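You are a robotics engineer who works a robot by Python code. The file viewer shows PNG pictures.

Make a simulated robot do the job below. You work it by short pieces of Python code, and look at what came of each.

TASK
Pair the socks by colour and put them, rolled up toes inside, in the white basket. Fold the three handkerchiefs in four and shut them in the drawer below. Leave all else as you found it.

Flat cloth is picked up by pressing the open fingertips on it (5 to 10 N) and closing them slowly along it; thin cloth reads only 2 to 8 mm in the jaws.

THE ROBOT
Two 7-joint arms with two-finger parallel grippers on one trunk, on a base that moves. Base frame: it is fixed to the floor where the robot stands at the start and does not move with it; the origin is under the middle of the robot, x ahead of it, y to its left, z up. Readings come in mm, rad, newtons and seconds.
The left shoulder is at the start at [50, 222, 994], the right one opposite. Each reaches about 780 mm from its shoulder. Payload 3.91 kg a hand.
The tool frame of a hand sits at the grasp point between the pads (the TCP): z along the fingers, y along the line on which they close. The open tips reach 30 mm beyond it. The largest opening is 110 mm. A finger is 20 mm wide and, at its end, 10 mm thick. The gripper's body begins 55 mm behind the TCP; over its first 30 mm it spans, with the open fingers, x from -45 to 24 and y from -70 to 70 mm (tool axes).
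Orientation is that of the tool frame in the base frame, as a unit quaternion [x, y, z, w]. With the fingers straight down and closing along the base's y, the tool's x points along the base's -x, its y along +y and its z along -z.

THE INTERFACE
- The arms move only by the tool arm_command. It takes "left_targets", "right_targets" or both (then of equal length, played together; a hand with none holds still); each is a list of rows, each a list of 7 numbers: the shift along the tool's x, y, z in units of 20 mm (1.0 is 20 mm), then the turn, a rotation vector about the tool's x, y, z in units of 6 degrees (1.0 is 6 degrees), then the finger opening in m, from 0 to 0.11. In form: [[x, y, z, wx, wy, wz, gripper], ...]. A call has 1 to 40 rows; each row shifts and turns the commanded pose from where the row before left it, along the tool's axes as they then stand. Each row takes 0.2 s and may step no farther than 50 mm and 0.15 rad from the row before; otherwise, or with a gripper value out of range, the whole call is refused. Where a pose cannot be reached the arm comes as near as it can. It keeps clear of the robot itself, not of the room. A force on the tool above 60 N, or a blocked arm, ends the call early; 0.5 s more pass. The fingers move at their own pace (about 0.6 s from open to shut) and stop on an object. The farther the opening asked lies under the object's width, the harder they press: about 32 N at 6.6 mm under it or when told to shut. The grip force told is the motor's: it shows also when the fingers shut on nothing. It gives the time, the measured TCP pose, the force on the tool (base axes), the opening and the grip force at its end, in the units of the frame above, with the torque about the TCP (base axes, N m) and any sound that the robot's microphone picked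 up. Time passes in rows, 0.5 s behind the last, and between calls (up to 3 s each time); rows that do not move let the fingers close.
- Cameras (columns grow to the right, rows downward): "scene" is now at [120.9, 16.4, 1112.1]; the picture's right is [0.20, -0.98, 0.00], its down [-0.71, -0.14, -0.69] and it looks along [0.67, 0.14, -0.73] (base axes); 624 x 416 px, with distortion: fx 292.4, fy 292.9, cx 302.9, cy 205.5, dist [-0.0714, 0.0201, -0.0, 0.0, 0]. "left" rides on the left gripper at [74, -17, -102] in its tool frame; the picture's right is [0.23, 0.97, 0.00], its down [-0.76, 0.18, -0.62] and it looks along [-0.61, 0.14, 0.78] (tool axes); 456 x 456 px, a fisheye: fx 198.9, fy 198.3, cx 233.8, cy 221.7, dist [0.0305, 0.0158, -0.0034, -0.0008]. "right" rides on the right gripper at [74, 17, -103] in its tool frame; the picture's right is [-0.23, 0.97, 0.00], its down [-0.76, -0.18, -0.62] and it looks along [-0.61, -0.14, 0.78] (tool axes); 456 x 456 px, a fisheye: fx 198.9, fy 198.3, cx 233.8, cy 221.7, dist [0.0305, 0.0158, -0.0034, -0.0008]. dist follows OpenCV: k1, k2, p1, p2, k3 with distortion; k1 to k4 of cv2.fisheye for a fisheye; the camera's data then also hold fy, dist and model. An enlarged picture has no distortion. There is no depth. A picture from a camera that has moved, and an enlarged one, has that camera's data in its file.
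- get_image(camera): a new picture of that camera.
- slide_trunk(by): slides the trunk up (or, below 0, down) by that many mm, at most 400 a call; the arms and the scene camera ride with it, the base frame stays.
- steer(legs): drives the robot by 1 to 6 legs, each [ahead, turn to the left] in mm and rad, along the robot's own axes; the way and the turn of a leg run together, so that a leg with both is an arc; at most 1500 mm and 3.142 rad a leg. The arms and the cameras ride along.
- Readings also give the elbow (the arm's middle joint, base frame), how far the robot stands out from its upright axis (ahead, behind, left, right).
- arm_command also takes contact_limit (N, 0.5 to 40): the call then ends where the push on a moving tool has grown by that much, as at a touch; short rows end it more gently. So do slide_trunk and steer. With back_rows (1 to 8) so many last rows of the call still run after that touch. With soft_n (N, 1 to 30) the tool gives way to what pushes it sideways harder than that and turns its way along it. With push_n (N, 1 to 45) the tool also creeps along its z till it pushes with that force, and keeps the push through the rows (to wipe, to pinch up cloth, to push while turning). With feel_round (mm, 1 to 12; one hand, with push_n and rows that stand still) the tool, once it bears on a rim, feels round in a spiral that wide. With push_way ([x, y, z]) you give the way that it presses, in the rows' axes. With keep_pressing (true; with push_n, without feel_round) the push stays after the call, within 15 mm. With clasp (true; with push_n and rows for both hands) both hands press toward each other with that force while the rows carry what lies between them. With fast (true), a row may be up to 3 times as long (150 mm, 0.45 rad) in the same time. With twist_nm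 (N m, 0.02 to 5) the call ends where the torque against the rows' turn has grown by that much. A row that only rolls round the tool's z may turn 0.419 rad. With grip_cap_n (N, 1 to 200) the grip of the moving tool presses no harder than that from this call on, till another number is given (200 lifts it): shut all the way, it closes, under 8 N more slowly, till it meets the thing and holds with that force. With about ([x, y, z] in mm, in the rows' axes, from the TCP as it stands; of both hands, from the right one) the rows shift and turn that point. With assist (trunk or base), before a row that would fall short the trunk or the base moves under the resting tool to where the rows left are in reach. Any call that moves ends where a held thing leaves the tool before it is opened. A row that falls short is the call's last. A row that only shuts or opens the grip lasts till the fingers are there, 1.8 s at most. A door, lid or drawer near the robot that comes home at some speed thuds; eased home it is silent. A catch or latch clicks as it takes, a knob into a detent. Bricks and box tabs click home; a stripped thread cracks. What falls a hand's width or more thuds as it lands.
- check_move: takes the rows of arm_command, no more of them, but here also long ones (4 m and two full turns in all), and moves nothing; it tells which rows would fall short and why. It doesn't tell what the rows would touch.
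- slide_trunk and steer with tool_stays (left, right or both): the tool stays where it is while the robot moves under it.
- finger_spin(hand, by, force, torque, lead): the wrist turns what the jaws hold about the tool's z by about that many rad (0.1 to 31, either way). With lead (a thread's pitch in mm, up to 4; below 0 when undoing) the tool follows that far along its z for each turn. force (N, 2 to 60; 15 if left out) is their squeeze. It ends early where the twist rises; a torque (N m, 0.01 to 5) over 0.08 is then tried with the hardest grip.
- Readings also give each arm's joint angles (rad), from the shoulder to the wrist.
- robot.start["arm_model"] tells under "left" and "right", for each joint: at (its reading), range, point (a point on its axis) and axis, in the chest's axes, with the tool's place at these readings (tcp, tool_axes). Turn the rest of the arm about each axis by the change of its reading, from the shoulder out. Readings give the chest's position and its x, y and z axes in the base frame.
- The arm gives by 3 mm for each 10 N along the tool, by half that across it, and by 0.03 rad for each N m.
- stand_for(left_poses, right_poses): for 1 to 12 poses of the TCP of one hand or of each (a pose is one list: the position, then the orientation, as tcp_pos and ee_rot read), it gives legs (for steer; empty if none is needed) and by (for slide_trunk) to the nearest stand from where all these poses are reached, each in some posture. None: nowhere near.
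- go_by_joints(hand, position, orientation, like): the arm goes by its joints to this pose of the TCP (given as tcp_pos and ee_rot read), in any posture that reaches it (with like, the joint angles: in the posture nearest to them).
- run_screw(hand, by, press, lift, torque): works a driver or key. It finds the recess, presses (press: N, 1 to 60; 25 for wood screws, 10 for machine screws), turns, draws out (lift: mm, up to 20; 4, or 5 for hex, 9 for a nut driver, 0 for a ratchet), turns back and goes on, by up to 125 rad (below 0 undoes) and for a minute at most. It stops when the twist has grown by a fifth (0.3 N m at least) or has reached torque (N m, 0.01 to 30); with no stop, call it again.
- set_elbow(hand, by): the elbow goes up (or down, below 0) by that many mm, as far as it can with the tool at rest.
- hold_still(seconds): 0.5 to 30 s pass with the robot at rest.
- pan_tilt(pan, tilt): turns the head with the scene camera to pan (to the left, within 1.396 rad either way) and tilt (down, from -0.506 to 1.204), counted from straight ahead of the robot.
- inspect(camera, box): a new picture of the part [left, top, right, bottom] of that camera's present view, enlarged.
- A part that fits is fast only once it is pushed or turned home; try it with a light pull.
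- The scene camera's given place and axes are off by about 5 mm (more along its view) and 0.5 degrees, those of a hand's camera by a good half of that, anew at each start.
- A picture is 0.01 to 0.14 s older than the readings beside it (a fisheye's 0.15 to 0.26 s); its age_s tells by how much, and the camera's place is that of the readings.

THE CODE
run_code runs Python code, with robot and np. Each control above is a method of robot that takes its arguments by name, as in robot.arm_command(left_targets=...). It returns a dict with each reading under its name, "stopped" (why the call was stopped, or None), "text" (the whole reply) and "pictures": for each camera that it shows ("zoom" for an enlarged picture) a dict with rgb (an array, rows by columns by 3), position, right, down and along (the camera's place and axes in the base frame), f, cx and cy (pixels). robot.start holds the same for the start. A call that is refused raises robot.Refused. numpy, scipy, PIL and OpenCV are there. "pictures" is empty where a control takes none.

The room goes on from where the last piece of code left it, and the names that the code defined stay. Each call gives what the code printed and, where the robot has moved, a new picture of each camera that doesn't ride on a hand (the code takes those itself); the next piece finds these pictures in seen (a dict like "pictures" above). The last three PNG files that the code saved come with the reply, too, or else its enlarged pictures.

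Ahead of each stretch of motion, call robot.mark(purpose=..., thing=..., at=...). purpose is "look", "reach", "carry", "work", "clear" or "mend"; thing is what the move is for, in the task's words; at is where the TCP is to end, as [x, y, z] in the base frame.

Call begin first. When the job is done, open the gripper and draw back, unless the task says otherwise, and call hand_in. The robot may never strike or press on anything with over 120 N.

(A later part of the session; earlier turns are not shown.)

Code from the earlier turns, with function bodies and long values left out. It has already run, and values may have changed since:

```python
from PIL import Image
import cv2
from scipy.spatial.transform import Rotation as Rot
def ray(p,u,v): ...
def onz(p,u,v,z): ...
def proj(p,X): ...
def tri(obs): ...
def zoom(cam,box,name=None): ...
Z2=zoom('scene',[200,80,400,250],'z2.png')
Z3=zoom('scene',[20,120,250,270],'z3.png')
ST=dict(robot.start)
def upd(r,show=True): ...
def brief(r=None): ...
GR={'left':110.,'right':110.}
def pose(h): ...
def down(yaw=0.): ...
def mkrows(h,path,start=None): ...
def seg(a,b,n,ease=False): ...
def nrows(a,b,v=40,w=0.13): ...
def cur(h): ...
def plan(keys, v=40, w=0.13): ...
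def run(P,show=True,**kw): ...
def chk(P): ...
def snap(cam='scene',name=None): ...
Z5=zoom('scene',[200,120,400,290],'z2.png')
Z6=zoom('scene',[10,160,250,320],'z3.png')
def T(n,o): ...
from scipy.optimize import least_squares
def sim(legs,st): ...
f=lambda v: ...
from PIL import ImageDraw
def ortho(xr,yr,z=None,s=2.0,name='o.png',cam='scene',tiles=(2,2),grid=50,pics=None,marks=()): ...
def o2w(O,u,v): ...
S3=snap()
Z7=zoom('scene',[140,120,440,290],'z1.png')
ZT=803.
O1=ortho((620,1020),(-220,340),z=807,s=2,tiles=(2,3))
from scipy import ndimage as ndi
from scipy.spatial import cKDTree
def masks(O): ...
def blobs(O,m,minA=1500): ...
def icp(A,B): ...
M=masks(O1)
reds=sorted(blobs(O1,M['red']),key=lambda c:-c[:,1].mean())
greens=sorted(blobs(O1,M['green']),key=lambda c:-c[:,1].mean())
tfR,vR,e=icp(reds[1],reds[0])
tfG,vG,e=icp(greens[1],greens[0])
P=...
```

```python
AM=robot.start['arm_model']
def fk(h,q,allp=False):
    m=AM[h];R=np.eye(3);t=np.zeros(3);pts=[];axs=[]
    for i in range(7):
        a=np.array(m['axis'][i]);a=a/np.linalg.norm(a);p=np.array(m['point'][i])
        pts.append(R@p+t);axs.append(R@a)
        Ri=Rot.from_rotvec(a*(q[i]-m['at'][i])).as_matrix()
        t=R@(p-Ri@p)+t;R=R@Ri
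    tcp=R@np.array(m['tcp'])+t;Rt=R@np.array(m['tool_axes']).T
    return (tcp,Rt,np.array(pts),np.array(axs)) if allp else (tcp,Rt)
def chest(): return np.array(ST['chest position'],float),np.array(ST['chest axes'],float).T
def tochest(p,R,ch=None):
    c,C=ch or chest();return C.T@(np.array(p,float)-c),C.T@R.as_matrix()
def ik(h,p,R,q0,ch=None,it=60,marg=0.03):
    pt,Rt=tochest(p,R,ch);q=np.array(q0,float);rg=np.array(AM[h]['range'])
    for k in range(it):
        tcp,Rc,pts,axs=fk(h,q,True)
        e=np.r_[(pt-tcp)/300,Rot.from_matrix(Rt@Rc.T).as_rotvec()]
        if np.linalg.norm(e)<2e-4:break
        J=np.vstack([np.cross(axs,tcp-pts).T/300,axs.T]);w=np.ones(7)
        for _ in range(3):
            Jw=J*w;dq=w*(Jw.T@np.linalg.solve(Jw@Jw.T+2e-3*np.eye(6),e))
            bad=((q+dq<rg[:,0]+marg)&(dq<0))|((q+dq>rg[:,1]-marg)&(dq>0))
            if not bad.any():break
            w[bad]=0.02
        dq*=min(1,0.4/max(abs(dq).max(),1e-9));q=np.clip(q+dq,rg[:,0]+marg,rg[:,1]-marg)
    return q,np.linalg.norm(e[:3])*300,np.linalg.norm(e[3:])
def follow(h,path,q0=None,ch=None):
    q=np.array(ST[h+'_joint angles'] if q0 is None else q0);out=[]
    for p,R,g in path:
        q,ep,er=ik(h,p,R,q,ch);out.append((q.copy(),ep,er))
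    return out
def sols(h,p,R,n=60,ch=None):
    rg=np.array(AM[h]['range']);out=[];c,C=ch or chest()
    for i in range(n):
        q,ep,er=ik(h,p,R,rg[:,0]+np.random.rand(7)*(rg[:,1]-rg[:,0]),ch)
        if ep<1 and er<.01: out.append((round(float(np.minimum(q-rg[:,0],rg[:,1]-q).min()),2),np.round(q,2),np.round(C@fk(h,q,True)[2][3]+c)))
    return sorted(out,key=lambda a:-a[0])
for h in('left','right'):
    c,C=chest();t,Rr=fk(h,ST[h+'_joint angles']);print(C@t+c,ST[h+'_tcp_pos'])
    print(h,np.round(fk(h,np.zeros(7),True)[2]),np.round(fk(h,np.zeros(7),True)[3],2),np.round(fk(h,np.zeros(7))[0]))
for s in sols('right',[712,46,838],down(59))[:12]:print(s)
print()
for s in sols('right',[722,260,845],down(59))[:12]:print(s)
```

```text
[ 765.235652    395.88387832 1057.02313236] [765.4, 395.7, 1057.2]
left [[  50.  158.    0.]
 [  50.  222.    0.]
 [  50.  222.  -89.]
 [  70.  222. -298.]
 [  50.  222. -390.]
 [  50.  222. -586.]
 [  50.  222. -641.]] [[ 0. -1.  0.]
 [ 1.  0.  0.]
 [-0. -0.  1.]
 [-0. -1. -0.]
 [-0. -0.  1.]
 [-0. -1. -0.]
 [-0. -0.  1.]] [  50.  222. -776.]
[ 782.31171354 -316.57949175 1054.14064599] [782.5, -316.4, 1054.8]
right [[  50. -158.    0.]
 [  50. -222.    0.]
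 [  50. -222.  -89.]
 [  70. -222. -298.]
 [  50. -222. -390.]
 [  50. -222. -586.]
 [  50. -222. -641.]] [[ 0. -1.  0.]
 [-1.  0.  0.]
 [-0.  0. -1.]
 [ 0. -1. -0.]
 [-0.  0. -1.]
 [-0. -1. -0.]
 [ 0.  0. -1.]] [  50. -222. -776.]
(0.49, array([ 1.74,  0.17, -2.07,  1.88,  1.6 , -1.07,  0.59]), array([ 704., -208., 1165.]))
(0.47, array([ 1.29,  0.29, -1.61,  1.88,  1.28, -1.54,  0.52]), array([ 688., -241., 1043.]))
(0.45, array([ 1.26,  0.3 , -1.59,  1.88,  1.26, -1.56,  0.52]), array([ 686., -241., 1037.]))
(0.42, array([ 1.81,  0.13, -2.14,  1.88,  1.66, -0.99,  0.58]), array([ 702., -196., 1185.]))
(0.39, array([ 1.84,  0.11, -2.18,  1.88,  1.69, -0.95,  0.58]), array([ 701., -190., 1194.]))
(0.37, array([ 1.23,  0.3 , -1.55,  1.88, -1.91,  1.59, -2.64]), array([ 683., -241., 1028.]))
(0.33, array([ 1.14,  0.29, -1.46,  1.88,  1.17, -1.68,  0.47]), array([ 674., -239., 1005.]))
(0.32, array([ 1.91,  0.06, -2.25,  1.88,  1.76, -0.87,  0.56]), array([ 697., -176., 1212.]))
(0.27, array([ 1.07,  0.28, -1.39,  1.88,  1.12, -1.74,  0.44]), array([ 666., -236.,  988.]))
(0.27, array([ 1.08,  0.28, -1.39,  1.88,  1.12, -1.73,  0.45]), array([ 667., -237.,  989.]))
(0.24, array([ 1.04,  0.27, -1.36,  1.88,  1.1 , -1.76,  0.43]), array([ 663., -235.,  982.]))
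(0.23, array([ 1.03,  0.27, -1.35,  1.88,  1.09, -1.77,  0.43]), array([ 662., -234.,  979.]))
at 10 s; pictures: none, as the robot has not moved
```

```python
def mkch(x,y,h,z): return np.array([x,y,z],float),Rot.from_euler('z',h).as_matrix()
def wristmargin(h,W,ch):
    # best shoulder-adduction margin and reach margin for a wrist point (closed form)
    c,C=ch;w=C.T@(np.array(W,float)-c);sg=1 if h=='left' else -1
    d=w-[50,222*sg,0];D=np.linalg.norm(d);a,b=298.7,288.7
    if D>=a+b: return -1,round(a+b-D)
    al=np.arccos((a*a+D*D-b*b)/(2*a*D));az=np.arcsin(d[1]*sg/D)
    return round(az+al-0.067+0.401,2),round(a+b-D)
toe={'r2':np.array([710,43.]),'g2':np.array([704,-69.])};leg={'r2':np.array([908,5.]),'g2':np.array([903,-98.])}
toe['r1']=tfR(toe['r2']);leg['r1']=tfR(leg['r2']);toe['g1']=tfG(toe['g2']);leg['g1']=tfG(leg['g2'])
print(toe,leg)
for adv in(0,30,50):
  for hd in(-0.04,0.05,0.12,0.2,0.28):
    ch=mkch(372+adv,61+adv*hd/2,hd,1110)
    s=''
    for ht,hl in(('left','right'),('right','left')):
        for col in 'rg':
            m=[wristmargin(ht,[*toe[col+k],1026],ch) for k in '12']+[wristmargin(hl,[*leg[col+k],1026],ch) for k in '12']
            s+=f' | toe={ht[0]} {col}: {min(a for a,b in m):.2f} {min(b for a,b in m)}'
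    print(adv,hd,s)
print([np.round(onz(S3,*uv,z)) for z in(80,160) for uv in[(232,369),(268,369),(334,369),(368,369)]])
```

```text
{'r2': array([710.,  43.]), 'g2': array([704., -69.]), 'r1': array([721.11743935, 253.0399126 ]), 'g1': array([714.97694381, 140.61106244])} {'r2': array([908.,   5.]), 'g2': array([903., -98.]), 'r1': array([919.92413639, 219.51533633]), 'g1': array([914.62341402, 116.45972852])}
0 -0.04  | toe=l r: -1.00 -53 | toe=l g: -0.05 7 | toe=r r: -0.16 30 | toe=r g: -1.00 -24
0 0.05  | toe=l r: -1.00 -35 | toe=l g: 0.06 27 | toe=r r: -0.05 11 | toe=r g: -1.00 -42
0 0.12  | toe=l r: -1.00 -20 | toe=l g: -0.01 42 | toe=r r: -1.00 -4 | toe=r g: -1.00 -56
0 0.2  | toe=l r: -1.00 -3 | toe=l g: -0.10 60 | toe=r r: -1.00 -20 | toe=r g: -1.00 -71
0 0.28  | toe=l r: 0.16 15 | toe=l g: -0.19 78 | toe=r r: -1.00 -36 | toe=r g: -1.00 -85
30 -0.04  | toe=l r: -1.00 -30 | toe=l g: 0.09 33 | toe=r r: -0.15 56 | toe=r g: -1.00 0
30 0.05  | toe=l r: -1.00 -11 | toe=l g: 0.06 53 | toe=r r: -0.04 36 | toe=r g: -1.00 -19
30 0.12  | toe=l r: -0.12 4 | toe=l g: -0.01 68 | toe=r r: -0.05 21 | toe=r g: -1.00 -33
30 0.2  | toe=l r: 0.10 22 | toe=l g: -0.10 87 | toe=r r: -0.26 4 | toe=r g: -1.00 -49
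30 0.28  | toe=l r: 0.19 40 | toe=l g: -0.19 101 | toe=r r: -1.00 -12 | toe=r g: -1.00 -64
50 -0.04  | toe=l r: -1.00 -15 | toe=l g: 0.15 49 | toe=r r: -0.15 73 | toe=r g: -0.13 15
50 0.05  | toe=l r: -0.20 5 | toe=l g: 0.05 70 | toe=r r: -0.04 52 | toe=r g: -1.00 -5
50 0.12  | toe=l r: -0.00 20 | toe=l g: -0.02 86 | toe=r r: 0.02 37 | toe=r g: -1.00 -19
50 0.2  | toe=l r: 0.17 38 | toe=l g: -0.10 104 | toe=r r: -0.14 20 | toe=r g: -1.00 -35
50 0.28  | toe=l r: 0.19 57 | toe=l g: -0.19 111 | toe=r r: -0.35 4 | toe=r g: -1.00 -50
[array([613., 301.,  80.]), array([609., 174.,  80.]), array([599., -57.,  80.]), array([ 593., -177.,   80.]), array([604., 285., 160.]), array([600., 166., 160.]), array([591., -49., 160.]), array([ 585., -161.,  160.])]
at 10 s; pictures: none, as the robot has not moved
```

```python
def lean(yaw,a):
    # fingers down, closing axis level; wrist leans by a degrees toward the tool's +x
    return down(yaw)*Rot.from_euler('y',-a,degrees=True)
print(np.round(lean(0,15).apply([0,0,-1]),2),np.round(down(0).apply([1,0,0]),2))
def attip(xy,R,z):
    # TCP so that the middle of the tip line is over xy and its lowest corner at z
    ax=R.apply([1,0,0]);return np.array([xy[0],xy[1],z+abs(ax[2])*9])-R.apply([0,0,30])
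RL=lean(109,-15);RR=lean(59,18)
for k in('r2','r1','g2','g1'):
    for dz in(0,70):
        pl=attip(leg[k],RL,805+dz);pr=attip(toe[k],RR,805+dz)
        print(k,dz,wristmargin('left',pl-RL.apply([0,0,190]),chest()),wristmargin('right',pr-RR.apply([0,0,190]),chest()))
hov=attip(toe['r2']+[0,-60],RR,940);print(hov)
q0=np.array(ST['right_joint angles']);c,C=chest()
for s in sols('right',hov,RR,80):
    if s[0]<0.25 or s[1][4]<0: continue
    qs=np.linspace(q0,s[1],30);F=[fk('right',q,True) for q in qs]
    tc=np.array([C@f[0]+c for f in F]);el=np.array([C@f[2][3]+c for f in F]);wr=np.array([C@f[2][5]+c for f in F])
    print(s,'tcp min',tc.min(0).round(),'max',tc.max(0).round(),'wr',wr.min(0).round(),wr.max(0).round())
```

```text
[-0.26  0.    0.97] [-1.  0.  0.]
r2 0 (np.float64(0.41), 67) (np.float64(0.79), 267)
r2 70 (np.float64(0.43), 76) (np.float64(0.79), 284)
r1 0 (np.float64(0.95), 105) (np.float64(0.06), 125)
r1 70 (np.float64(0.98), 115) (np.float64(0.06), 136)
g2 0 (np.float64(0.02), 19) (np.float64(1.21), 307)
g2 70 (np.float64(0.06), 28) (np.float64(1.23), 325)
g1 0 (np.float64(0.72), 97) (np.float64(0.44), 209)
g1 70 (np.float64(0.74), 108) (np.float64(0.44), 223)
[705.22533446 -24.94637789 971.31284844]
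at 10 s; pictures: none, as the robot has not moved
```

```python
def jpath(h,qa,qb):
    c,C=chest();F=[fk(h,q,True) for q in np.linspace(qa,qb,30)]
    tp=np.array([C@(f[0]+f[1][:,2]*30)+c for f in F]);el=np.array([C@f[2][3]+c for f in F]);wr=np.array([C@f[2][5]+c for f in F])
    return tp,el,wr
SS=sols('right',hov,RR,150)
for s in SS[::4]:
    tp,el,wr=jpath('right',q0,s[1])
    print(s,'tip',tp.min(0).round(),tp.max(0).round(),'wr',wr.min(0).round(),wr.max(0).round())
```

```text
(0.22, array([ 1.19,  0.66, -1.06,  2.29,  1.37, -1.68,  0.44]), array([ 637., -339., 1042.])) tip [ 702. -375.  897.] [ 782.  -18. 1024.] wr [ 676. -401. 1103.] [ 783.  -76. 1244.]
(0.22, array([ 1.51,  0.74, -1.4 ,  2.29,  1.48, -1.42,  0.48]), array([ 636., -359., 1115.])) tip [ 710. -377.  912.] [ 782.  -16. 1024.] wr [ 675. -406. 1112.] [ 783.  -74. 1244.]
(0.22, array([ 1.87,  0.74, -1.77,  2.29,  1.59, -1.15,  0.49]), array([ 628., -358., 1189.])) tip [ 711. -378.  928.] [ 782.  -17. 1024.] wr [ 675. -413. 1118.] [ 783.  -75. 1244.]
(0.22, array([ 1.24,  0.68, -1.12,  2.29, -1.75,  1.64, -2.69]), array([ 638., -345., 1055.])) tip [ 677. -442.  941.] [ 916.   10. 1147.] wr [ 675. -402. 1104.] [ 783.  -76. 1244.]
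(0.22, array([ 1.08,  0.6 , -0.95,  2.29,  1.32, -1.79,  0.41]), array([ 636., -327., 1016.])) tip [ 695. -375.  888.] [ 782.  -17. 1024.] wr [ 675. -401. 1096.] [ 783.  -75. 1244.]
(0.22, array([ 2.19,  0.64, -2.11,  2.29, -1.42,  0.88, -2.68]), array([ 614., -336., 1260.])) tip [ 689. -482.  942.] [ 929.   74. 1148.] wr [ 675. -419. 1116.] [ 783.  -75. 1245.]
(0.22, array([ 1.38,  0.72, -1.26,  2.29, -1.7 ,  1.52, -2.68]), array([ 637., -354., 1085.])) tip [ 680. -449.  943.] [ 914.   17. 1148.] wr [ 675. -404. 1110.] [ 783.  -75. 1244.]
(0.22, array([ 1.71,  0.75, -1.61,  2.29,  1.54, -1.27,  0.49]), array([ 633., -361., 1156.])) tip [ 710. -378.  921.] [ 782.  -17. 1024.] wr [ 675. -410. 1116.] [ 783.  -74. 1244.]
(0.2, array([ 1.06,  0.59, -0.92,  2.29,  1.31, -1.81,  0.41]), array([ 635., -323., 1010.])) tip [ 694. -375.  888.] [ 782.  -18. 1024.] wr [ 675. -400. 1097.] [ 783.  -76. 1244.]
(0.15, array([ 1.02,  0.56, -0.88,  2.29,  1.29, -1.85,  0.4 ]), array([ 634., -317.,  999.])) tip [ 692. -375.  885.] [ 782.  -16. 1024.] wr [ 675. -400. 1094.] [ 783.  -75. 1244.]
(0.11, array([ 0.98,  0.53, -0.84,  2.29,  1.26, -1.9 ,  0.38]), array([ 633., -309.,  988.])) tip [ 688. -376.  881.] [ 782.  -17. 1024.] wr [ 675. -400. 1090.] [ 783.  -75. 1244.]
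(0.1, array([ 0.97,  0.52, -0.83,  2.29,  1.26, -1.91,  0.38]), array([ 632., -307.,  986.])) tip [ 688. -376.  880.] [ 782.  -16. 1024.] wr [ 675. -401. 1089.] [ 783.  -74. 1244.]
(0.09, array([-0.99,  2.48,  1.08,  2.29,  1.7 , -0.91,  0.47]), array([ 616., -340., 1251.])) tip [ 711. -317.  945.] [ 796.  -15. 1024.] wr [ 675. -317. 1154.] [ 783.  -75. 1244.]
(0.08, array([ 0.96,  0.51, -0.81,  2.29,  1.25, -1.92,  0.37]), array([ 632., -305.,  982.])) tip [ 688. -376.  881.] [ 782.  -16. 1024.] wr [ 675. -400. 1090.] [ 783.  -75. 1244.]
(0.05, array([-0.91,  2.52,  0.99,  2.29,  1.74, -0.84,  0.45]), array([ 611., -331., 1270.])) tip [ 711. -317.  943.] [ 798.  -17. 1024.] wr [ 675. -317. 1153.] [ 783.  -75. 1244.]
(0.03, array([-0.89,  2.53,  0.96,  2.29, -1.38,  0.81, -2.7 ]), array([ 609., -327., 1277.])) tip [ 705. -332.  942.] [ 971.   53. 1136.] wr [ 676. -317. 1151.] [ 783.  -76. 1244.]
(0.03, array([-0.88,  2.54,  0.96,  2.29, -1.38,  0.81, -2.7 ]), array([ 609., -327., 1277.])) tip [ 706. -332.  943.] [ 971.   54. 1138.] wr [ 675. -317. 1153.] [ 783.  -74. 1244.]
at 10 s; pictures: none, as the robot has not moved
```

```python
hov=attip(toe['r2']+[0,-15],RR,925)
ql,ep,er=ik('right',hov,RR,[1.71,0.6,-1.65,2.2,1.54,-1.27,0.49]);print(ql.round(2),ep,er)
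tp,el,wr=jpath('right',q0,ql);print(tp[::3].round())
robot.mark(purpose='reach',thing='red sock',at=list(map(float,attip(toe['r2'],RR,835))))
r=upd(robot.go_by_joints(hand='right',position=list(map(float,hov)),orientation=list(map(float,RR.as_quat())),like=list(map(float,ql))))
CAL=[(snap(),dict(ST))]
OP=44
P=plan([dict(left=(attip(leg['r2']+[-5,20],RL,880),RL,OP),right=(attip(toe['r2'],RR,870),RR,OP)),dict(left=(attip(leg['r2'],RL,835),RL,OP),right=(attip(toe['r2'],RR,835),RR,OP))])
chk(P)
```

```text
[ 1.7   0.57 -1.65  2.23  1.47 -1.23  0.61] 0.009180552384310722 2.560952195789251e-05
[[ 782. -317. 1024.]
 [ 754. -366. 1012.]
 [ 733. -381.  983.]
 [ 727. -362.  947.]
 [ 736. -313.  919.]
 [ 752. -244.  905.]
 [ 762. -164.  908.]
 [ 760.  -87.  920.]
 [ 744.  -24.  930.]
 [ 722.   17.  932.]]
t 14.8 stop None base [372.4, 61.5, -0.039] chest z 1125.3
  left [765.4, 395.5, 1057.3] [0.02, 1.0, 0.0, 0.0] F [0.0, 0.0, 0.8] open 110.0 grip 0.1 q [1.998, 1.276, -1.656, 1.897, -1.346, 1.834, -2.494]
  right [705.5, 20.3, 956.6] [-0.486, 0.86, 0.076, 0.135] F [-0.3, 1.2, -0.2] open 110.0 grip 0.0 q [1.688, 0.572, -1.639, 2.224, 1.47, -1.25, 0.607]
CHECK 18 every row is in reach
at 15 s; pictures: scene
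```

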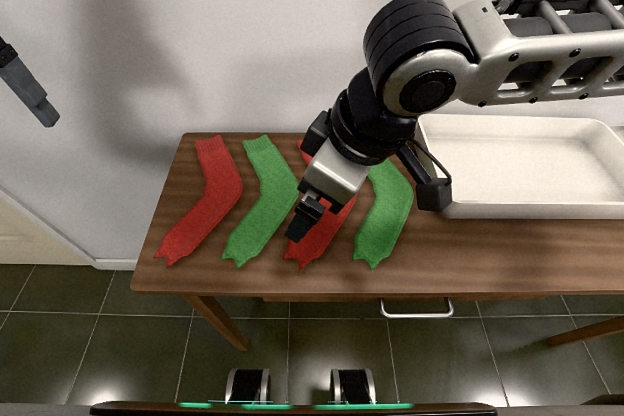

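```python
RA=snap('right','r0.png')
run(P)
CAL.append((snap(),dict(ST)))
RB=snap('right','r.png');LB=snap('left','l.png')
```

```text
t 18.9 stop None base [372.4, 61.5, -0.039] chest z 1127.4
  left [905.2, 12.7, 865.6] [0.808, -0.575, 0.106, 0.075] F [-2.3, 0.6, -1.5] open 44.0 grip 0.0 q [1.562, 0.127, -1.848, 1.131, -1.396, 1.061, -0.23]
  right [705.4, 35.4, 866.2] [-0.487, 0.859, 0.077, 0.135] F [-0.4, 2.2, 0.6] open 44.5 grip 0.1 q [1.496, 0.496, -1.798, 2.155, 1.175, -1.138, 0.67]
  > left joints allow a turn about the tool's z of: [2.793, -3.316]
  > right joints allow a turn about the tool's z of: [2.967, -4.189]
at 19 s; pictures: scene, r0.png, r.png, l.png
```

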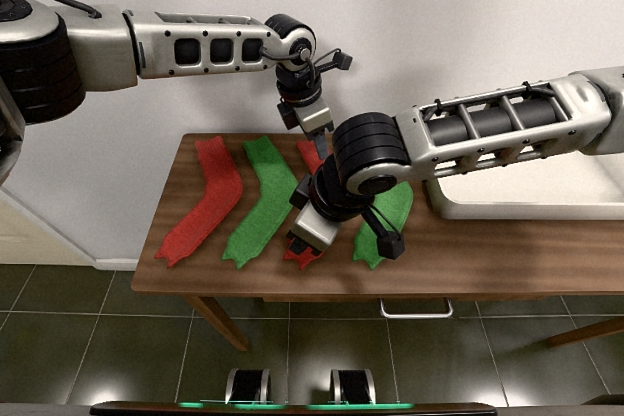

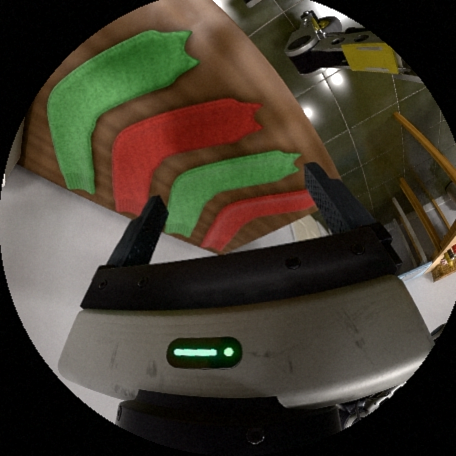

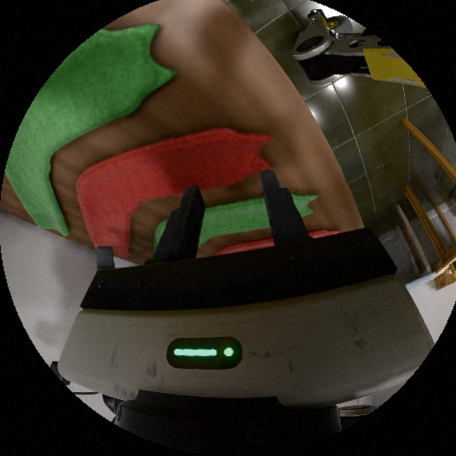

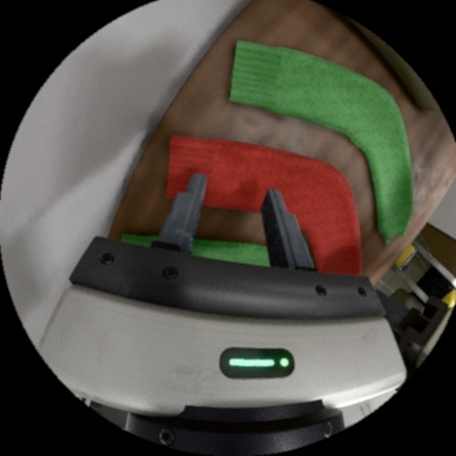

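```python
T('r2 toe R',[(RA,262,104),(RB,270,136)])
T('r2 toe L',[(RA,263,130),(RB,275,168)])
T('g2 toe R',[(RA,192,31),(RB,161,25)])
T('g2 toe L',[(RA,199,61),(RB,177,73)])
T('g2 toe L',[(RA,199,61),(RB,177,73),(LB,388,243)])
T('g2 toe L+scene',[(RA,199,61),(RB,177,73),(Z7,441,318)])
T('r2 toe R+scene',[(RB,270,136),(Z7,335,339)])
T('g2 cuff L+scene',[(LB,230,100),(Z7,425,79)])
T('g2 cuff R+scene',[(LB,236,41),(Z7,468,65)])
T('r2 cuff R+scene',[(LB,171,137),(Z7,373,65)])
ZA=zoom('left',[150,20,320,240],'z1.png')
O=ortho((620,1020),(-220,140),z=807,s=1.5,pics=[RA],name='z2.png')
O=ortho((620,1020),(-220,140),z=807,s=1.5,pics=[LB],name='z3.png')
```

```text
r2 toe R [667.  41. 811.] [array([-0.1,  0. ]), array([ 0.2, -0. ])]
r2 toe L [687.  72. 808.] [array([ 1.8, -0.6]), array([-2.5,  0.7])]
g2 toe R [665. -69. 781.] [array([-0.1,  0.2]), array([ 0.1, -0.4])]
g2 toe L [687. -39. 779.] [array([0.6, 1. ]), array([-1. , -1.5])]
g2 toe L [681. -40. 802.] [array([1.4, 0.2]), array([-3.6, -1.2]), array([-0.5,  0.7])]
g2 toe L+scene [687. -37. 785.] [array([0.7, 2.9]), array([-1.5,  1.8]), array([4.1, 4.5])]
r2 toe R+scene [672.  52. 794.] [array([-0.5,  0.9]), array([0.4, 1.1])]
g2 cuff L+scene [948. -53. 810.] [array([-1.3,  1.8]), array([ 1.9, -0.2])]
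g2 cuff R+scene [ 972. -103.  806.] [array([-1.2,  2.3]), array([ 2.1, -1. ])]
r2 cuff R+scene [976.  -1. 805.] [array([-1.1,  1.1]), array([1.3, 0.3])]
at 19 s; pictures: z1.png, z2.png, z3.png
```

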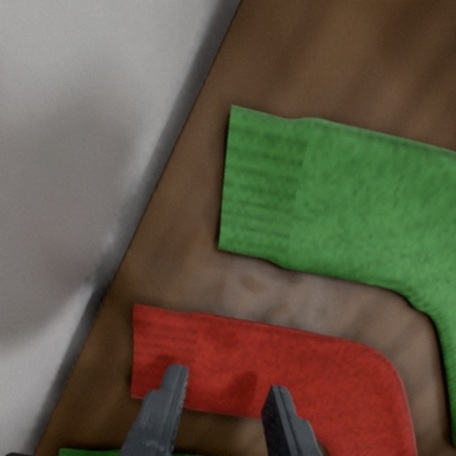

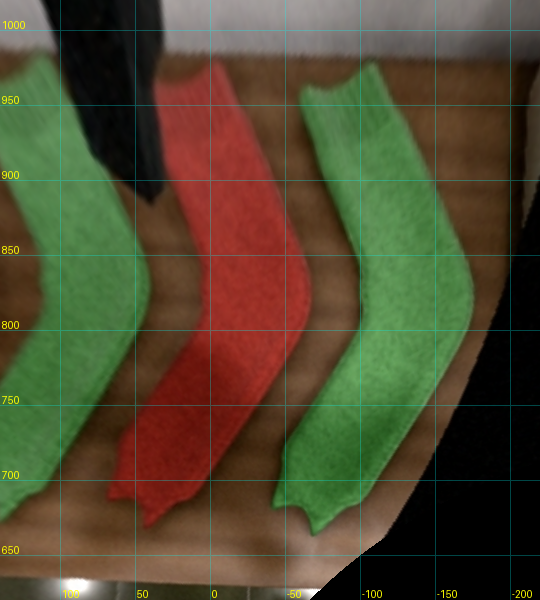

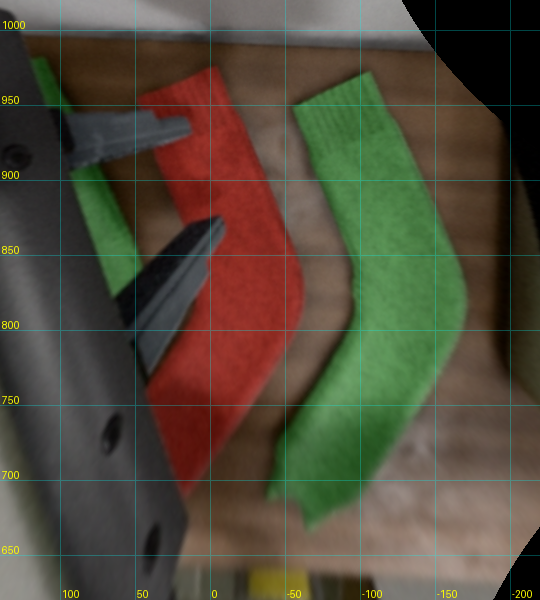

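```python
OFF=np.array([1.,-8.])
for d in(toe,leg):
    for k in d: d[k]=d[k]+OFF
def tipz(h):
    p,R=pose(h);return (p+R.apply([0,0,30]))[2]-abs(R.apply([1,0,0])[2])*9
def still(hs,gs,**kw):
    a={h+'_targets':[[0,0,0,0,0,0,(g[h] if isinstance(g,dict) else g)/1000] for g in gs] for h in hs}
    r=upd(robot.arm_command(**a,**kw))
    for h in hs: GR[h]=gs[-1][h] if isinstance(gs[-1],dict) else gs[-1]
    print('tipz',[round(tipz(h),1) for h in hs]);return r
run(plan([dict(left=(attip(leg['r2'],RL,814),RL,OP),right=(attip(toe['r2'],RR,814),RR,OP),n=2)]),show=False)
r=still(['left','right'],[OP]*7,push_n=7)
snap('left','l.png');snap('right','r.png');
```

```text
t 21.8 stop None base [372.4, 61.5, -0.039] chest z 1127.4
  left [907.9, 0.6, 833.3] [0.808, -0.575, 0.107, 0.075] F [-3.4, 2.0, 7.4] open 44.0 grip 0.0 q [1.491, 0.063, -1.862, 1.026, -1.415, 1.025, -0.262]
  right [707.9, 30.2, 833.5] [-0.487, 0.858, 0.078, 0.142] F [-1.0, 1.0, 3.6] open 44.4 grip 0.0 q [1.424, 0.51, -1.845, 2.122, 1.068, -1.087, 0.661]
  > left joints allow a turn about the tool's z of: [2.618, -3.316]
  > right joints allow a turn about the tool's z of: [3.316, -4.363]
tipz [np.float64(802.0), np.float64(802.2)]
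at 22 s; pictures: scene, l.png, r.png
```

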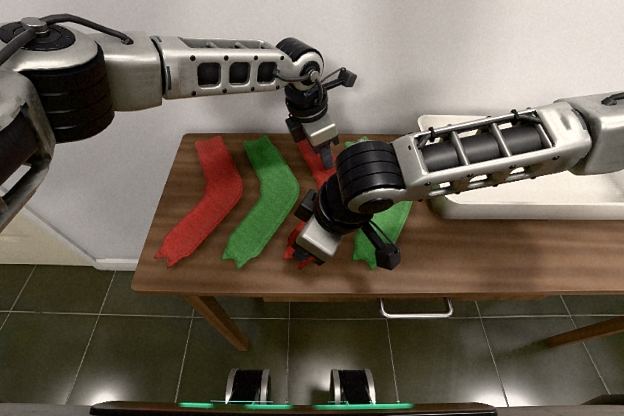

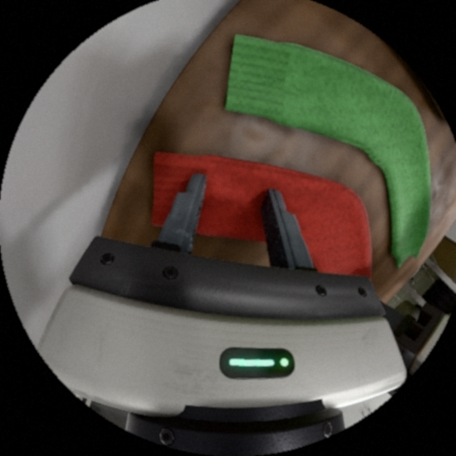

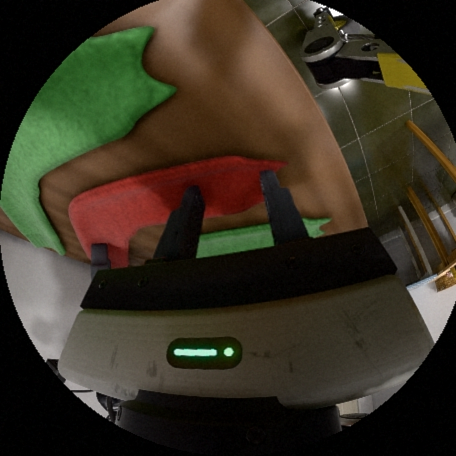

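```python
zoom('right',[170,130,310,250],'z1.png');zoom('left',[140,130,320,260],'z2.png');
```

```text
at 22 s; pictures: z1.png, z2.png
```

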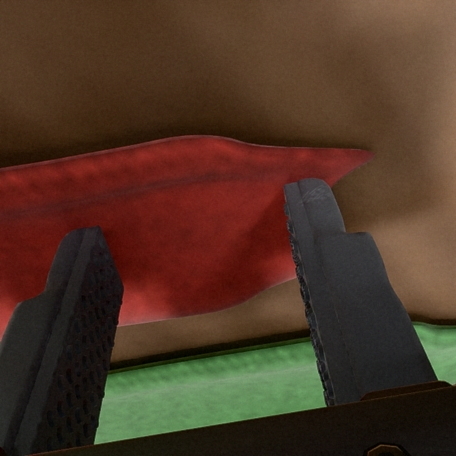

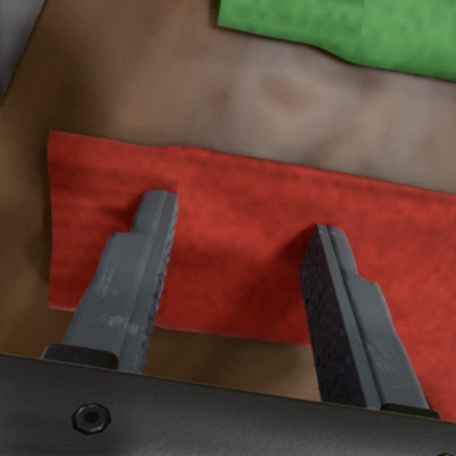

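```python
robot.mark(purpose='work',thing='red sock',at=ST['right_tcp_pos'])
r=still(['left','right'],[OP,OP,38,32,26,20,14,7,0,0],push_n=7)
zoom('right',[130,110,330,270],'z1.png');zoom('left',[130,110,330,270],'z2.png');
```

```text
t 29.6 stop None base [372.4, 61.5, -0.039] chest z 1127.4
  left [907.6, -0.7, 833.3] [0.806, -0.576, 0.108, 0.077] F [-2.6, -0.1, 6.7] open 6.0 grip 5.2 q [1.489, 0.065, -1.859, 1.028, -1.415, 1.021, -0.267]
  right [709.2, 31.4, 833.2] [-0.484, 0.86, 0.077, 0.141] F [0.2, 0.6, 7.8] open 5.7 grip 4.0 q [1.421, 0.503, -1.841, 2.114, 1.068, -1.093, 0.667]
  > left joints allow a turn about the tool's z of: [2.618, -3.316]
  > right joints allow a turn about the tool's z of: [3.316, -4.363]
tipz [np.float64(802.0), np.float64(801.9)]
at 30 s; pictures: scene, z1.png, z2.png
```

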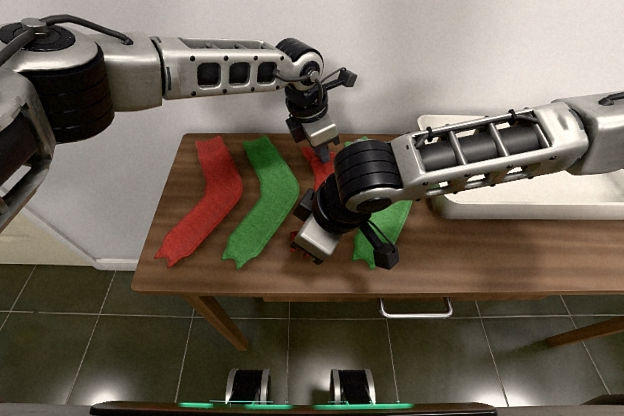

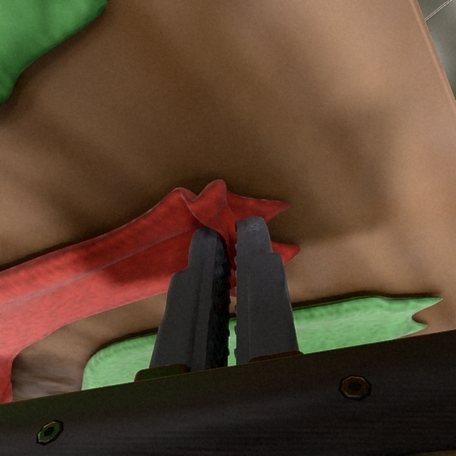

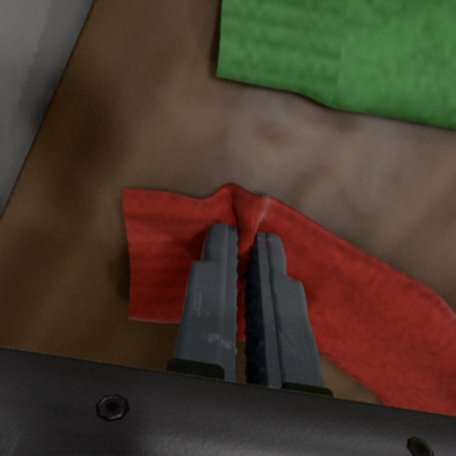

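```python
fd=np.array([np.cos(np.radians(-31)),np.sin(np.radians(-31))]);ld=np.array([np.cos(np.radians(19)),np.sin(np.radians(19))])
SH=15
robot.mark(purpose='carry',thing='red sock',at=list(map(float,attip(toe['r1'],RR,810))))
P=plan([dict(left=(attip(leg['r2']-SH*ld*.7,RL,820),RL,0),right=(attip(toe['r2']+SH*fd*.7,RR,820),RR,0),n=2),
        dict(left=(attip(leg['r2']-SH*ld+[0,15],RL,875),RL,0),right=(attip(toe['r2']+SH*fd+[0,15],RR,875),RR,0),n=3)])
run(P)
snap('left','l.png');snap('right','r.png');zoom('scene',[220,110,420,280],'z1.png');
```

```text
t 31.1 stop None base [372.4, 61.5, -0.039] chest z 1127.3
  left [892.8, 14.5, 901.6] [0.807, -0.577, 0.104, 0.073] F [-1.6, -0.2, -1.8] open 3.2 grip 32.3 q [1.634, 0.169, -1.82, 1.237, -1.389, 1.115, -0.169]
  right [718.4, 34.2, 903.0] [-0.487, 0.86, 0.077, 0.134] F [1.3, 1.6, 0.9] open 3.8 grip 31.7 q [1.555, 0.511, -1.716, 2.14, 1.302, -1.19, 0.607]
  > left joints allow a turn about the tool's z of: [2.793, -3.491]
  > right joints allow a turn about the tool's z of: [2.443, -3.665]
at 31 s; pictures: scene, l.png, r.png, z1.png
```

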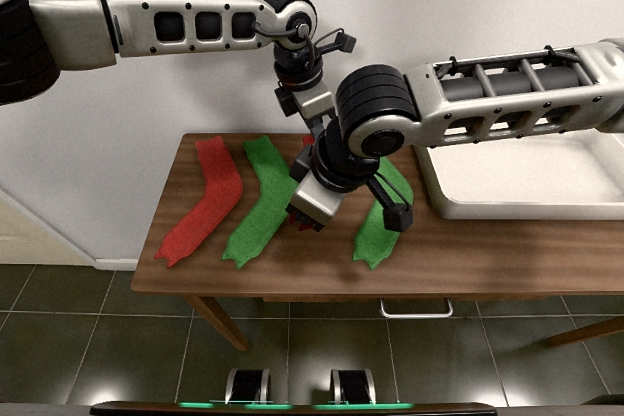

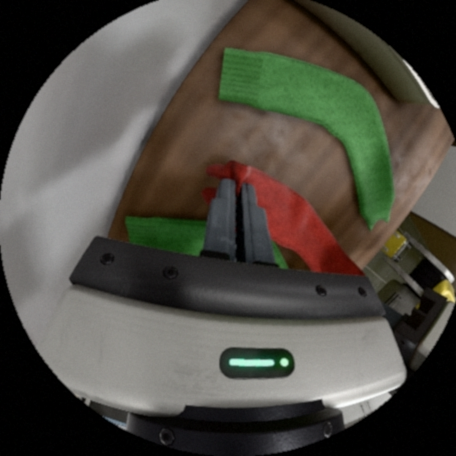

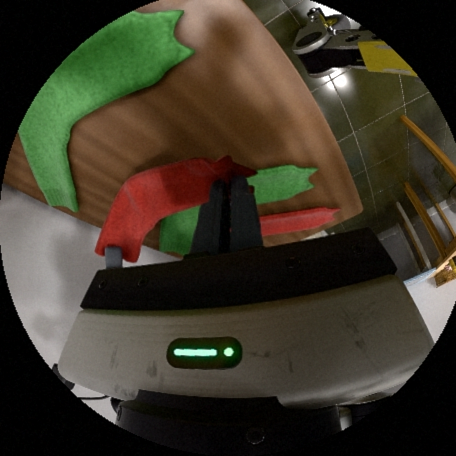

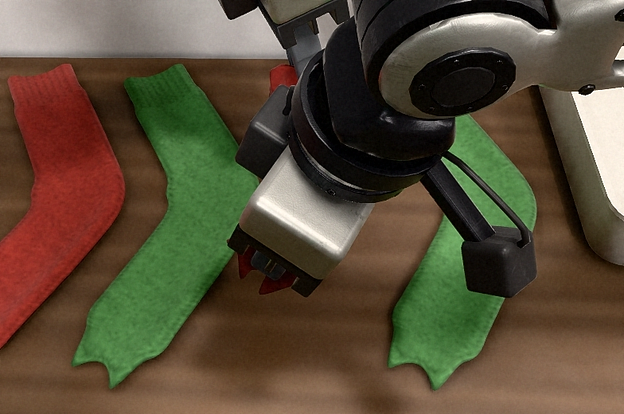

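```python
ZRr=zoom('right',[80,120,280,290],'z1.png');ZLl=zoom('left',[180,130,380,290],'z2.png');
```

```text
at 31 s; pictures: z1.png, z2.png
```

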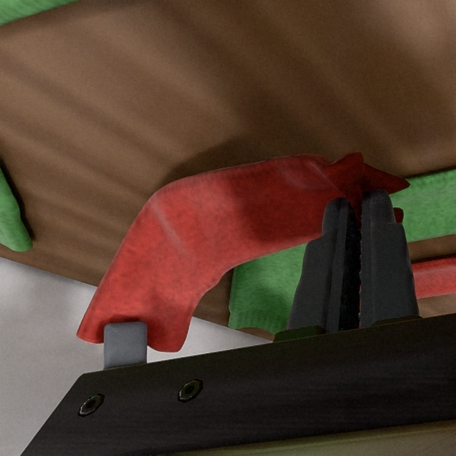

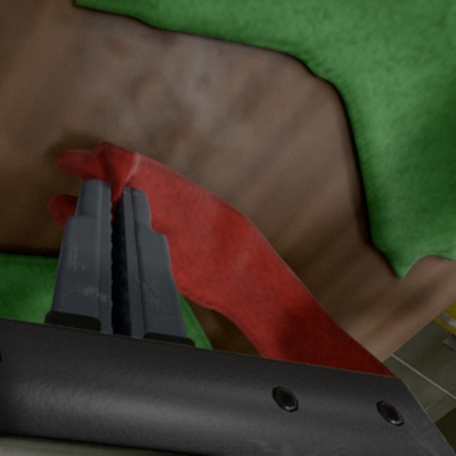

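```python
T('heel',[(ZRr,160,187),(ZLl,248,217)])
T('instep',[(ZRr,222,275),(ZLl,225,313)])
print(tipz('left'),tipz('right'))
```

```text
heel [815. -17. 827.] [array([2.6, 1.3]), array([ 1.3, -2.1])]
instep [814.  26. 867.] [array([3.3, 2.3]), array([ 1.5, -4. ])]
870.3002378231832 871.6846582335153
at 31 s; pictures: none, as the robot has not moved
```

```python
RL1=lean(110.3,-15);RR1=lean(60.3,20)
def both(k,off,z,g,sh=SH,Rl=None,Rr=None,**kw):
    Rl=Rl or RL1;Rr=Rr or RR1
    return dict(left=(attip(leg[k]-sh*ld+off,Rl,z),Rl,g),right=(attip(toe[k]+sh*fd+off,Rr,z),Rr,g),**kw)
P=plan([both('r1',np.array([3,-150]),882,0,n=2),both('r1',np.array([10,-60]),876,0,n=3),both('r1',np.array([12,-34]),853,0,n=2),both('r1',np.array([10,-12]),830,0,n=2),both('r1',np.array([0,0]),808,0,n=3)])
r=chk(P)
if 'every row' in r['text']:
    run(P)
    zoom('right',[80,120,280,290],'z1.png');zoom('left',[130,110,380,290],'z2.png');print(tipz('left'),tipz('right'))
```

```text
CHECK 12 every row is in reach
t 34.3 stop None base [372.4, 61.5, -0.039] chest z 1125.1
  left [904.1, 213.4, 838.5] [0.813, -0.567, 0.109, 0.077] F [-1.7, -0.6, 1.5] open 3.2 grip 32.2 q [1.541, 0.674, -1.874, 1.429, -1.417, 1.011, -0.48]
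  right [729.7, 228.8, 839.2] [-0.494, 0.852, 0.089, 0.15] F [0.3, 2.0, 0.9] open 3.8 grip 31.9 q [1.412, -0.148, -1.778, 1.515, 1.204, -1.096, 0.674]
  > left joints allow a turn about the tool's z of: [2.443, -3.491]
  > right joints allow a turn about the tool's z of: [2.967, -3.665]
807.1879836203898 807.9339290516125
at 34 s; pictures: scene, z1.png, z2.png
```

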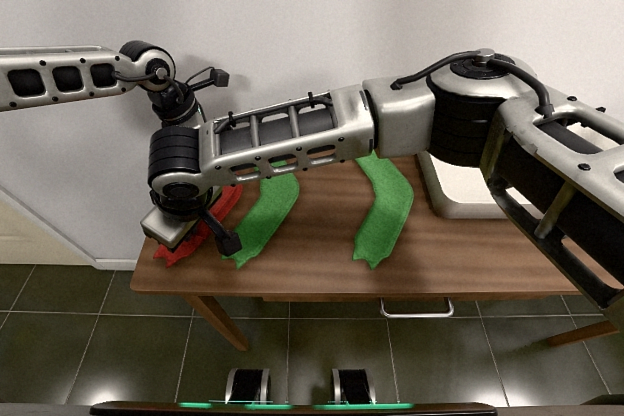

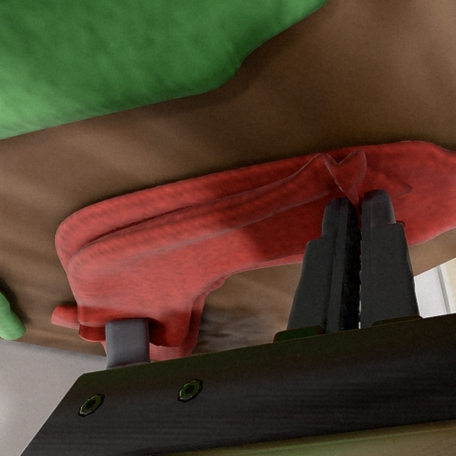

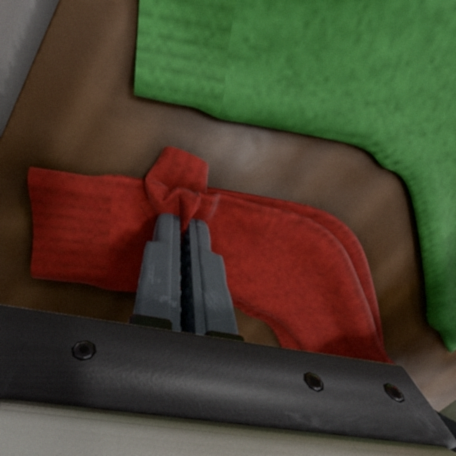

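```python
zoom('left',[190,150,290,250],'z1.png');zoom('right',[80,215,150,285],'z2.png');
```

```text
at 34 s; pictures: z1.png, z2.png
```

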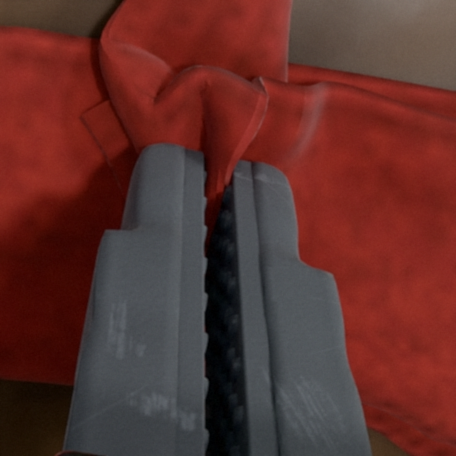

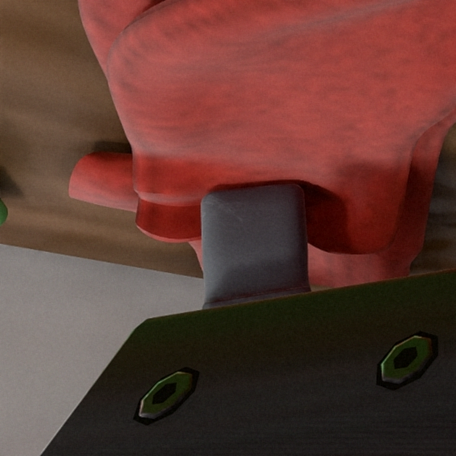

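```python
robot.mark(purpose='mend',thing='red sock',at=ST['left_tcp_pos'])
b=leg['r1']-SH*ld
P=plan([dict(left=(attip(b+4*ld,RL1,835),RL1,0),n=2),dict(left=(attip(b+12*ld,RL1,860),RL1,0),n=2)])
run(P)
Za=zoom('right',[70,180,190,300],'z1.png');Zb=zoom('left',[150,120,330,280],'z2.png');
```

```text
t 35.6 stop None base [372.4, 61.5, -0.039] chest z 1125.1
  left [915.0, 217.8, 890.5] [0.815, -0.565, 0.106, 0.075] F [-1.8, -0.1, -2.7] open 3.2 grip 32.0 q [1.627, 0.682, -1.827, 1.417, -1.367, 1.127, -0.492]
  right [730.0, 228.8, 839.5] [-0.494, 0.852, 0.089, 0.15] F [1.2, 1.9, 1.4] open 3.8 grip 31.7 q [1.414, -0.148, -1.778, 1.517, 1.204, -1.096, 0.675]
  > left joints allow a turn about the tool's z of: [2.443, -3.665]
at 36 s; pictures: scene, z1.png, z2.png
```

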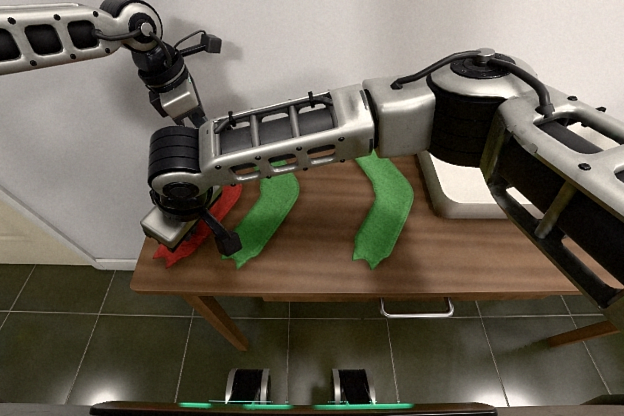

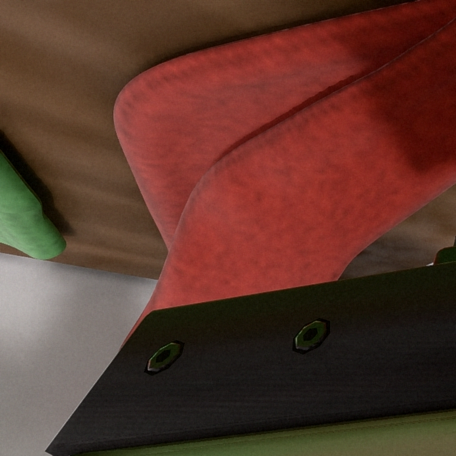

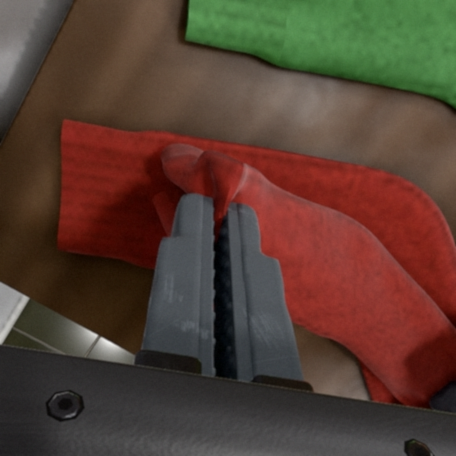

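```python
P=plan([dict(left=(attip(b+6*ld+[0,-3],RL1,848),RL1,0),n=1),dict(left=(attip(b-18*ld+[0,-3],RL1,828),RL1,0),n=3),dict(left=(attip(b-16*ld+[0,-2],RL1,816),RL1,0),n=1),dict(left=(attip(b-6*ld+[0,-2],RL1,809),RL1,0),n=2)])
run(P)
Za=zoom('right',[70,150,220,300],'z1.png');Zb=zoom('left',[130,110,380,290],'z2.png');
```

```text
t 37.5 stop None base [372.4, 61.5, -0.039] chest z 1125.1
  left [898.1, 210.4, 840.8] [0.814, -0.566, 0.106, 0.075] F [-2.3, 0.1, -1.3] open 3.2 grip 32.2 q [1.541, 0.682, -1.862, 1.463, -1.443, 1.023, -0.438]
  right [729.6, 228.9, 839.3] [-0.494, 0.852, 0.089, 0.15] F [0.5, 2.2, 0.7] open 3.8 grip 31.5 q [1.412, -0.148, -1.778, 1.517, 1.204, -1.096, 0.675]
  > left joints allow a turn about the tool's z of: [2.443, -3.491]
at 38 s; pictures: scene, z1.png, z2.png
```

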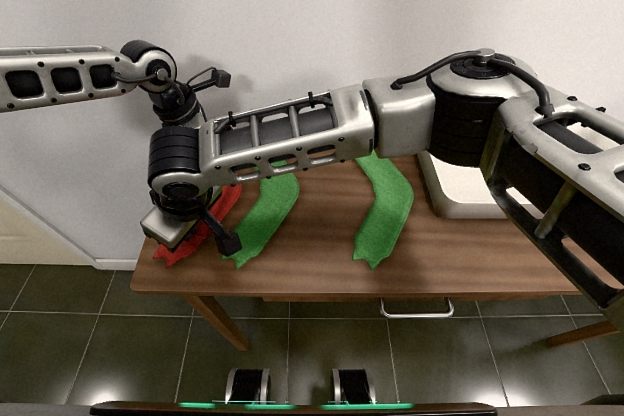

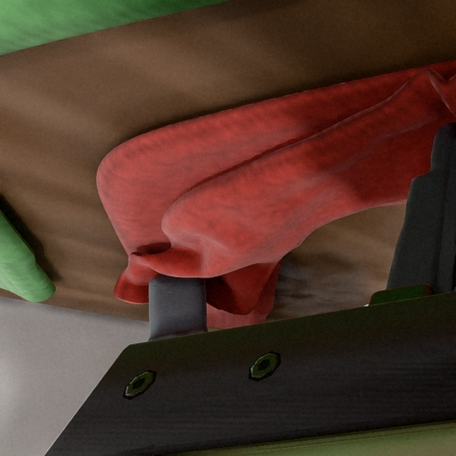

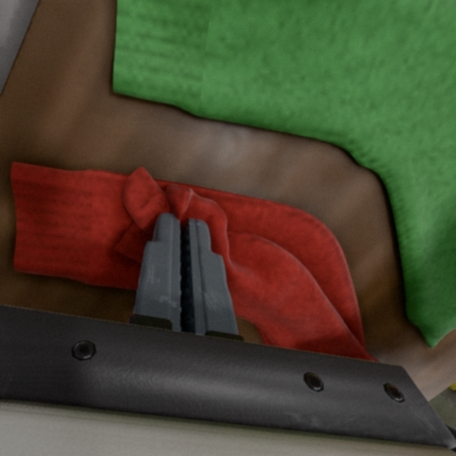

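```python
robot.mark(purpose='clear',thing='red sock',at=list(map(float,attip(leg['r1'],RL1,880))))
t0=toe['r1']+SH*fd
P=plan([dict(left=(attip(b-2*ld,RL1,805),RL1,10),right=(attip(t0-2*fd,RR1,804),RR1,9),n=1),
        dict(left=(attip(b+23*ld,RL1,805),RL1,60),right=(attip(t0-19*fd,RR1,804),RR1,44),n=5),
        dict(left=(attip(b+23*ld,RL1,805),RL1,60),right=(attip(t0-19*fd,RR1,804),RR1,44),n=1),
        dict(left=(attip(b+15*ld,RL1,860),RL1,60),right=(attip(t0-19*fd,RR1,860),RR1,44),n=2)])
run(P)
Za=snap('right','r.png');Zb=zoom('left',[130,90,380,290],'z2.png');
```

```text
t 39.9 stop None base [372.4, 61.5, -0.039] chest z 1129.3
  left [917.8, 219.3, 891.1] [0.813, -0.568, 0.108, 0.075] F [-1.3, -0.5, -2.9] open 60.1 grip 0.3 q [1.632, 0.677, -1.852, 1.403, -1.351, 1.107, -0.513]
  right [713.3, 237.9, 891.5] [-0.494, 0.852, 0.085, 0.149] F [-0.8, 2.8, 0.9] open 43.7 grip 0.0 q [1.491, -0.173, -1.696, 1.576, 1.264, -1.196, 0.723]
  > left joints allow a turn about the tool's z of: [2.443, -3.665]
  > right joints allow a turn about the tool's z of: [2.793, -3.665]
at 40 s; pictures: scene, r.png, z2.png
```

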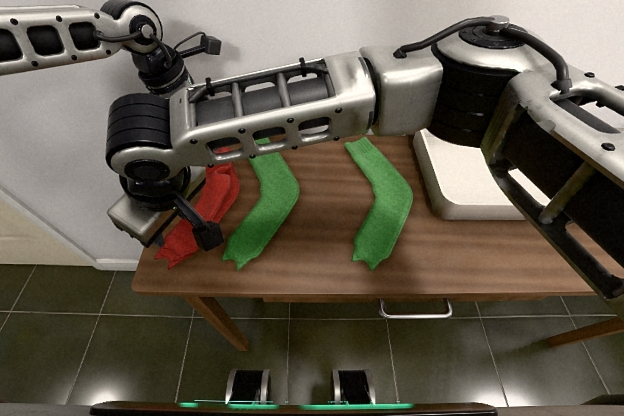

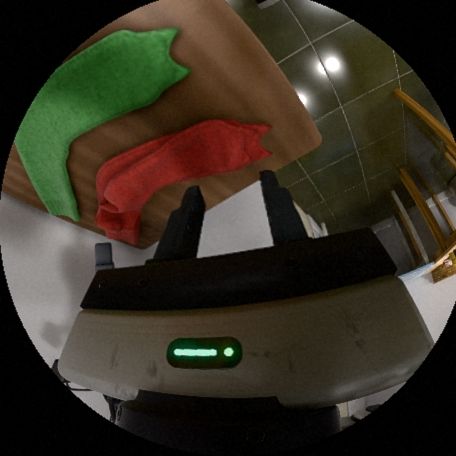

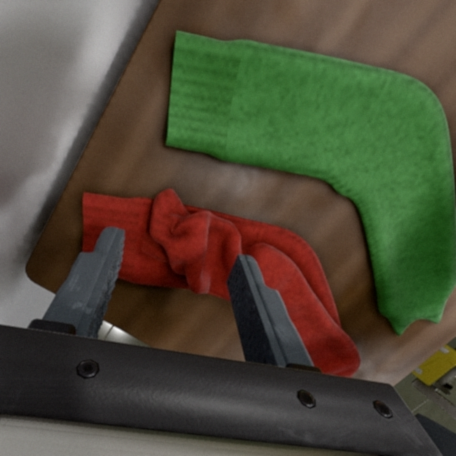

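```python
Zb=zoom('left',[175,150,305,260],'z1.png');Za=zoom('right',[85,110,285,260],'z2.png');Zc=zoom('scene',[140,130,260,280],'z3.png')
```

```text
at 40 s; pictures: z1.png, z2.png, z3.png
```

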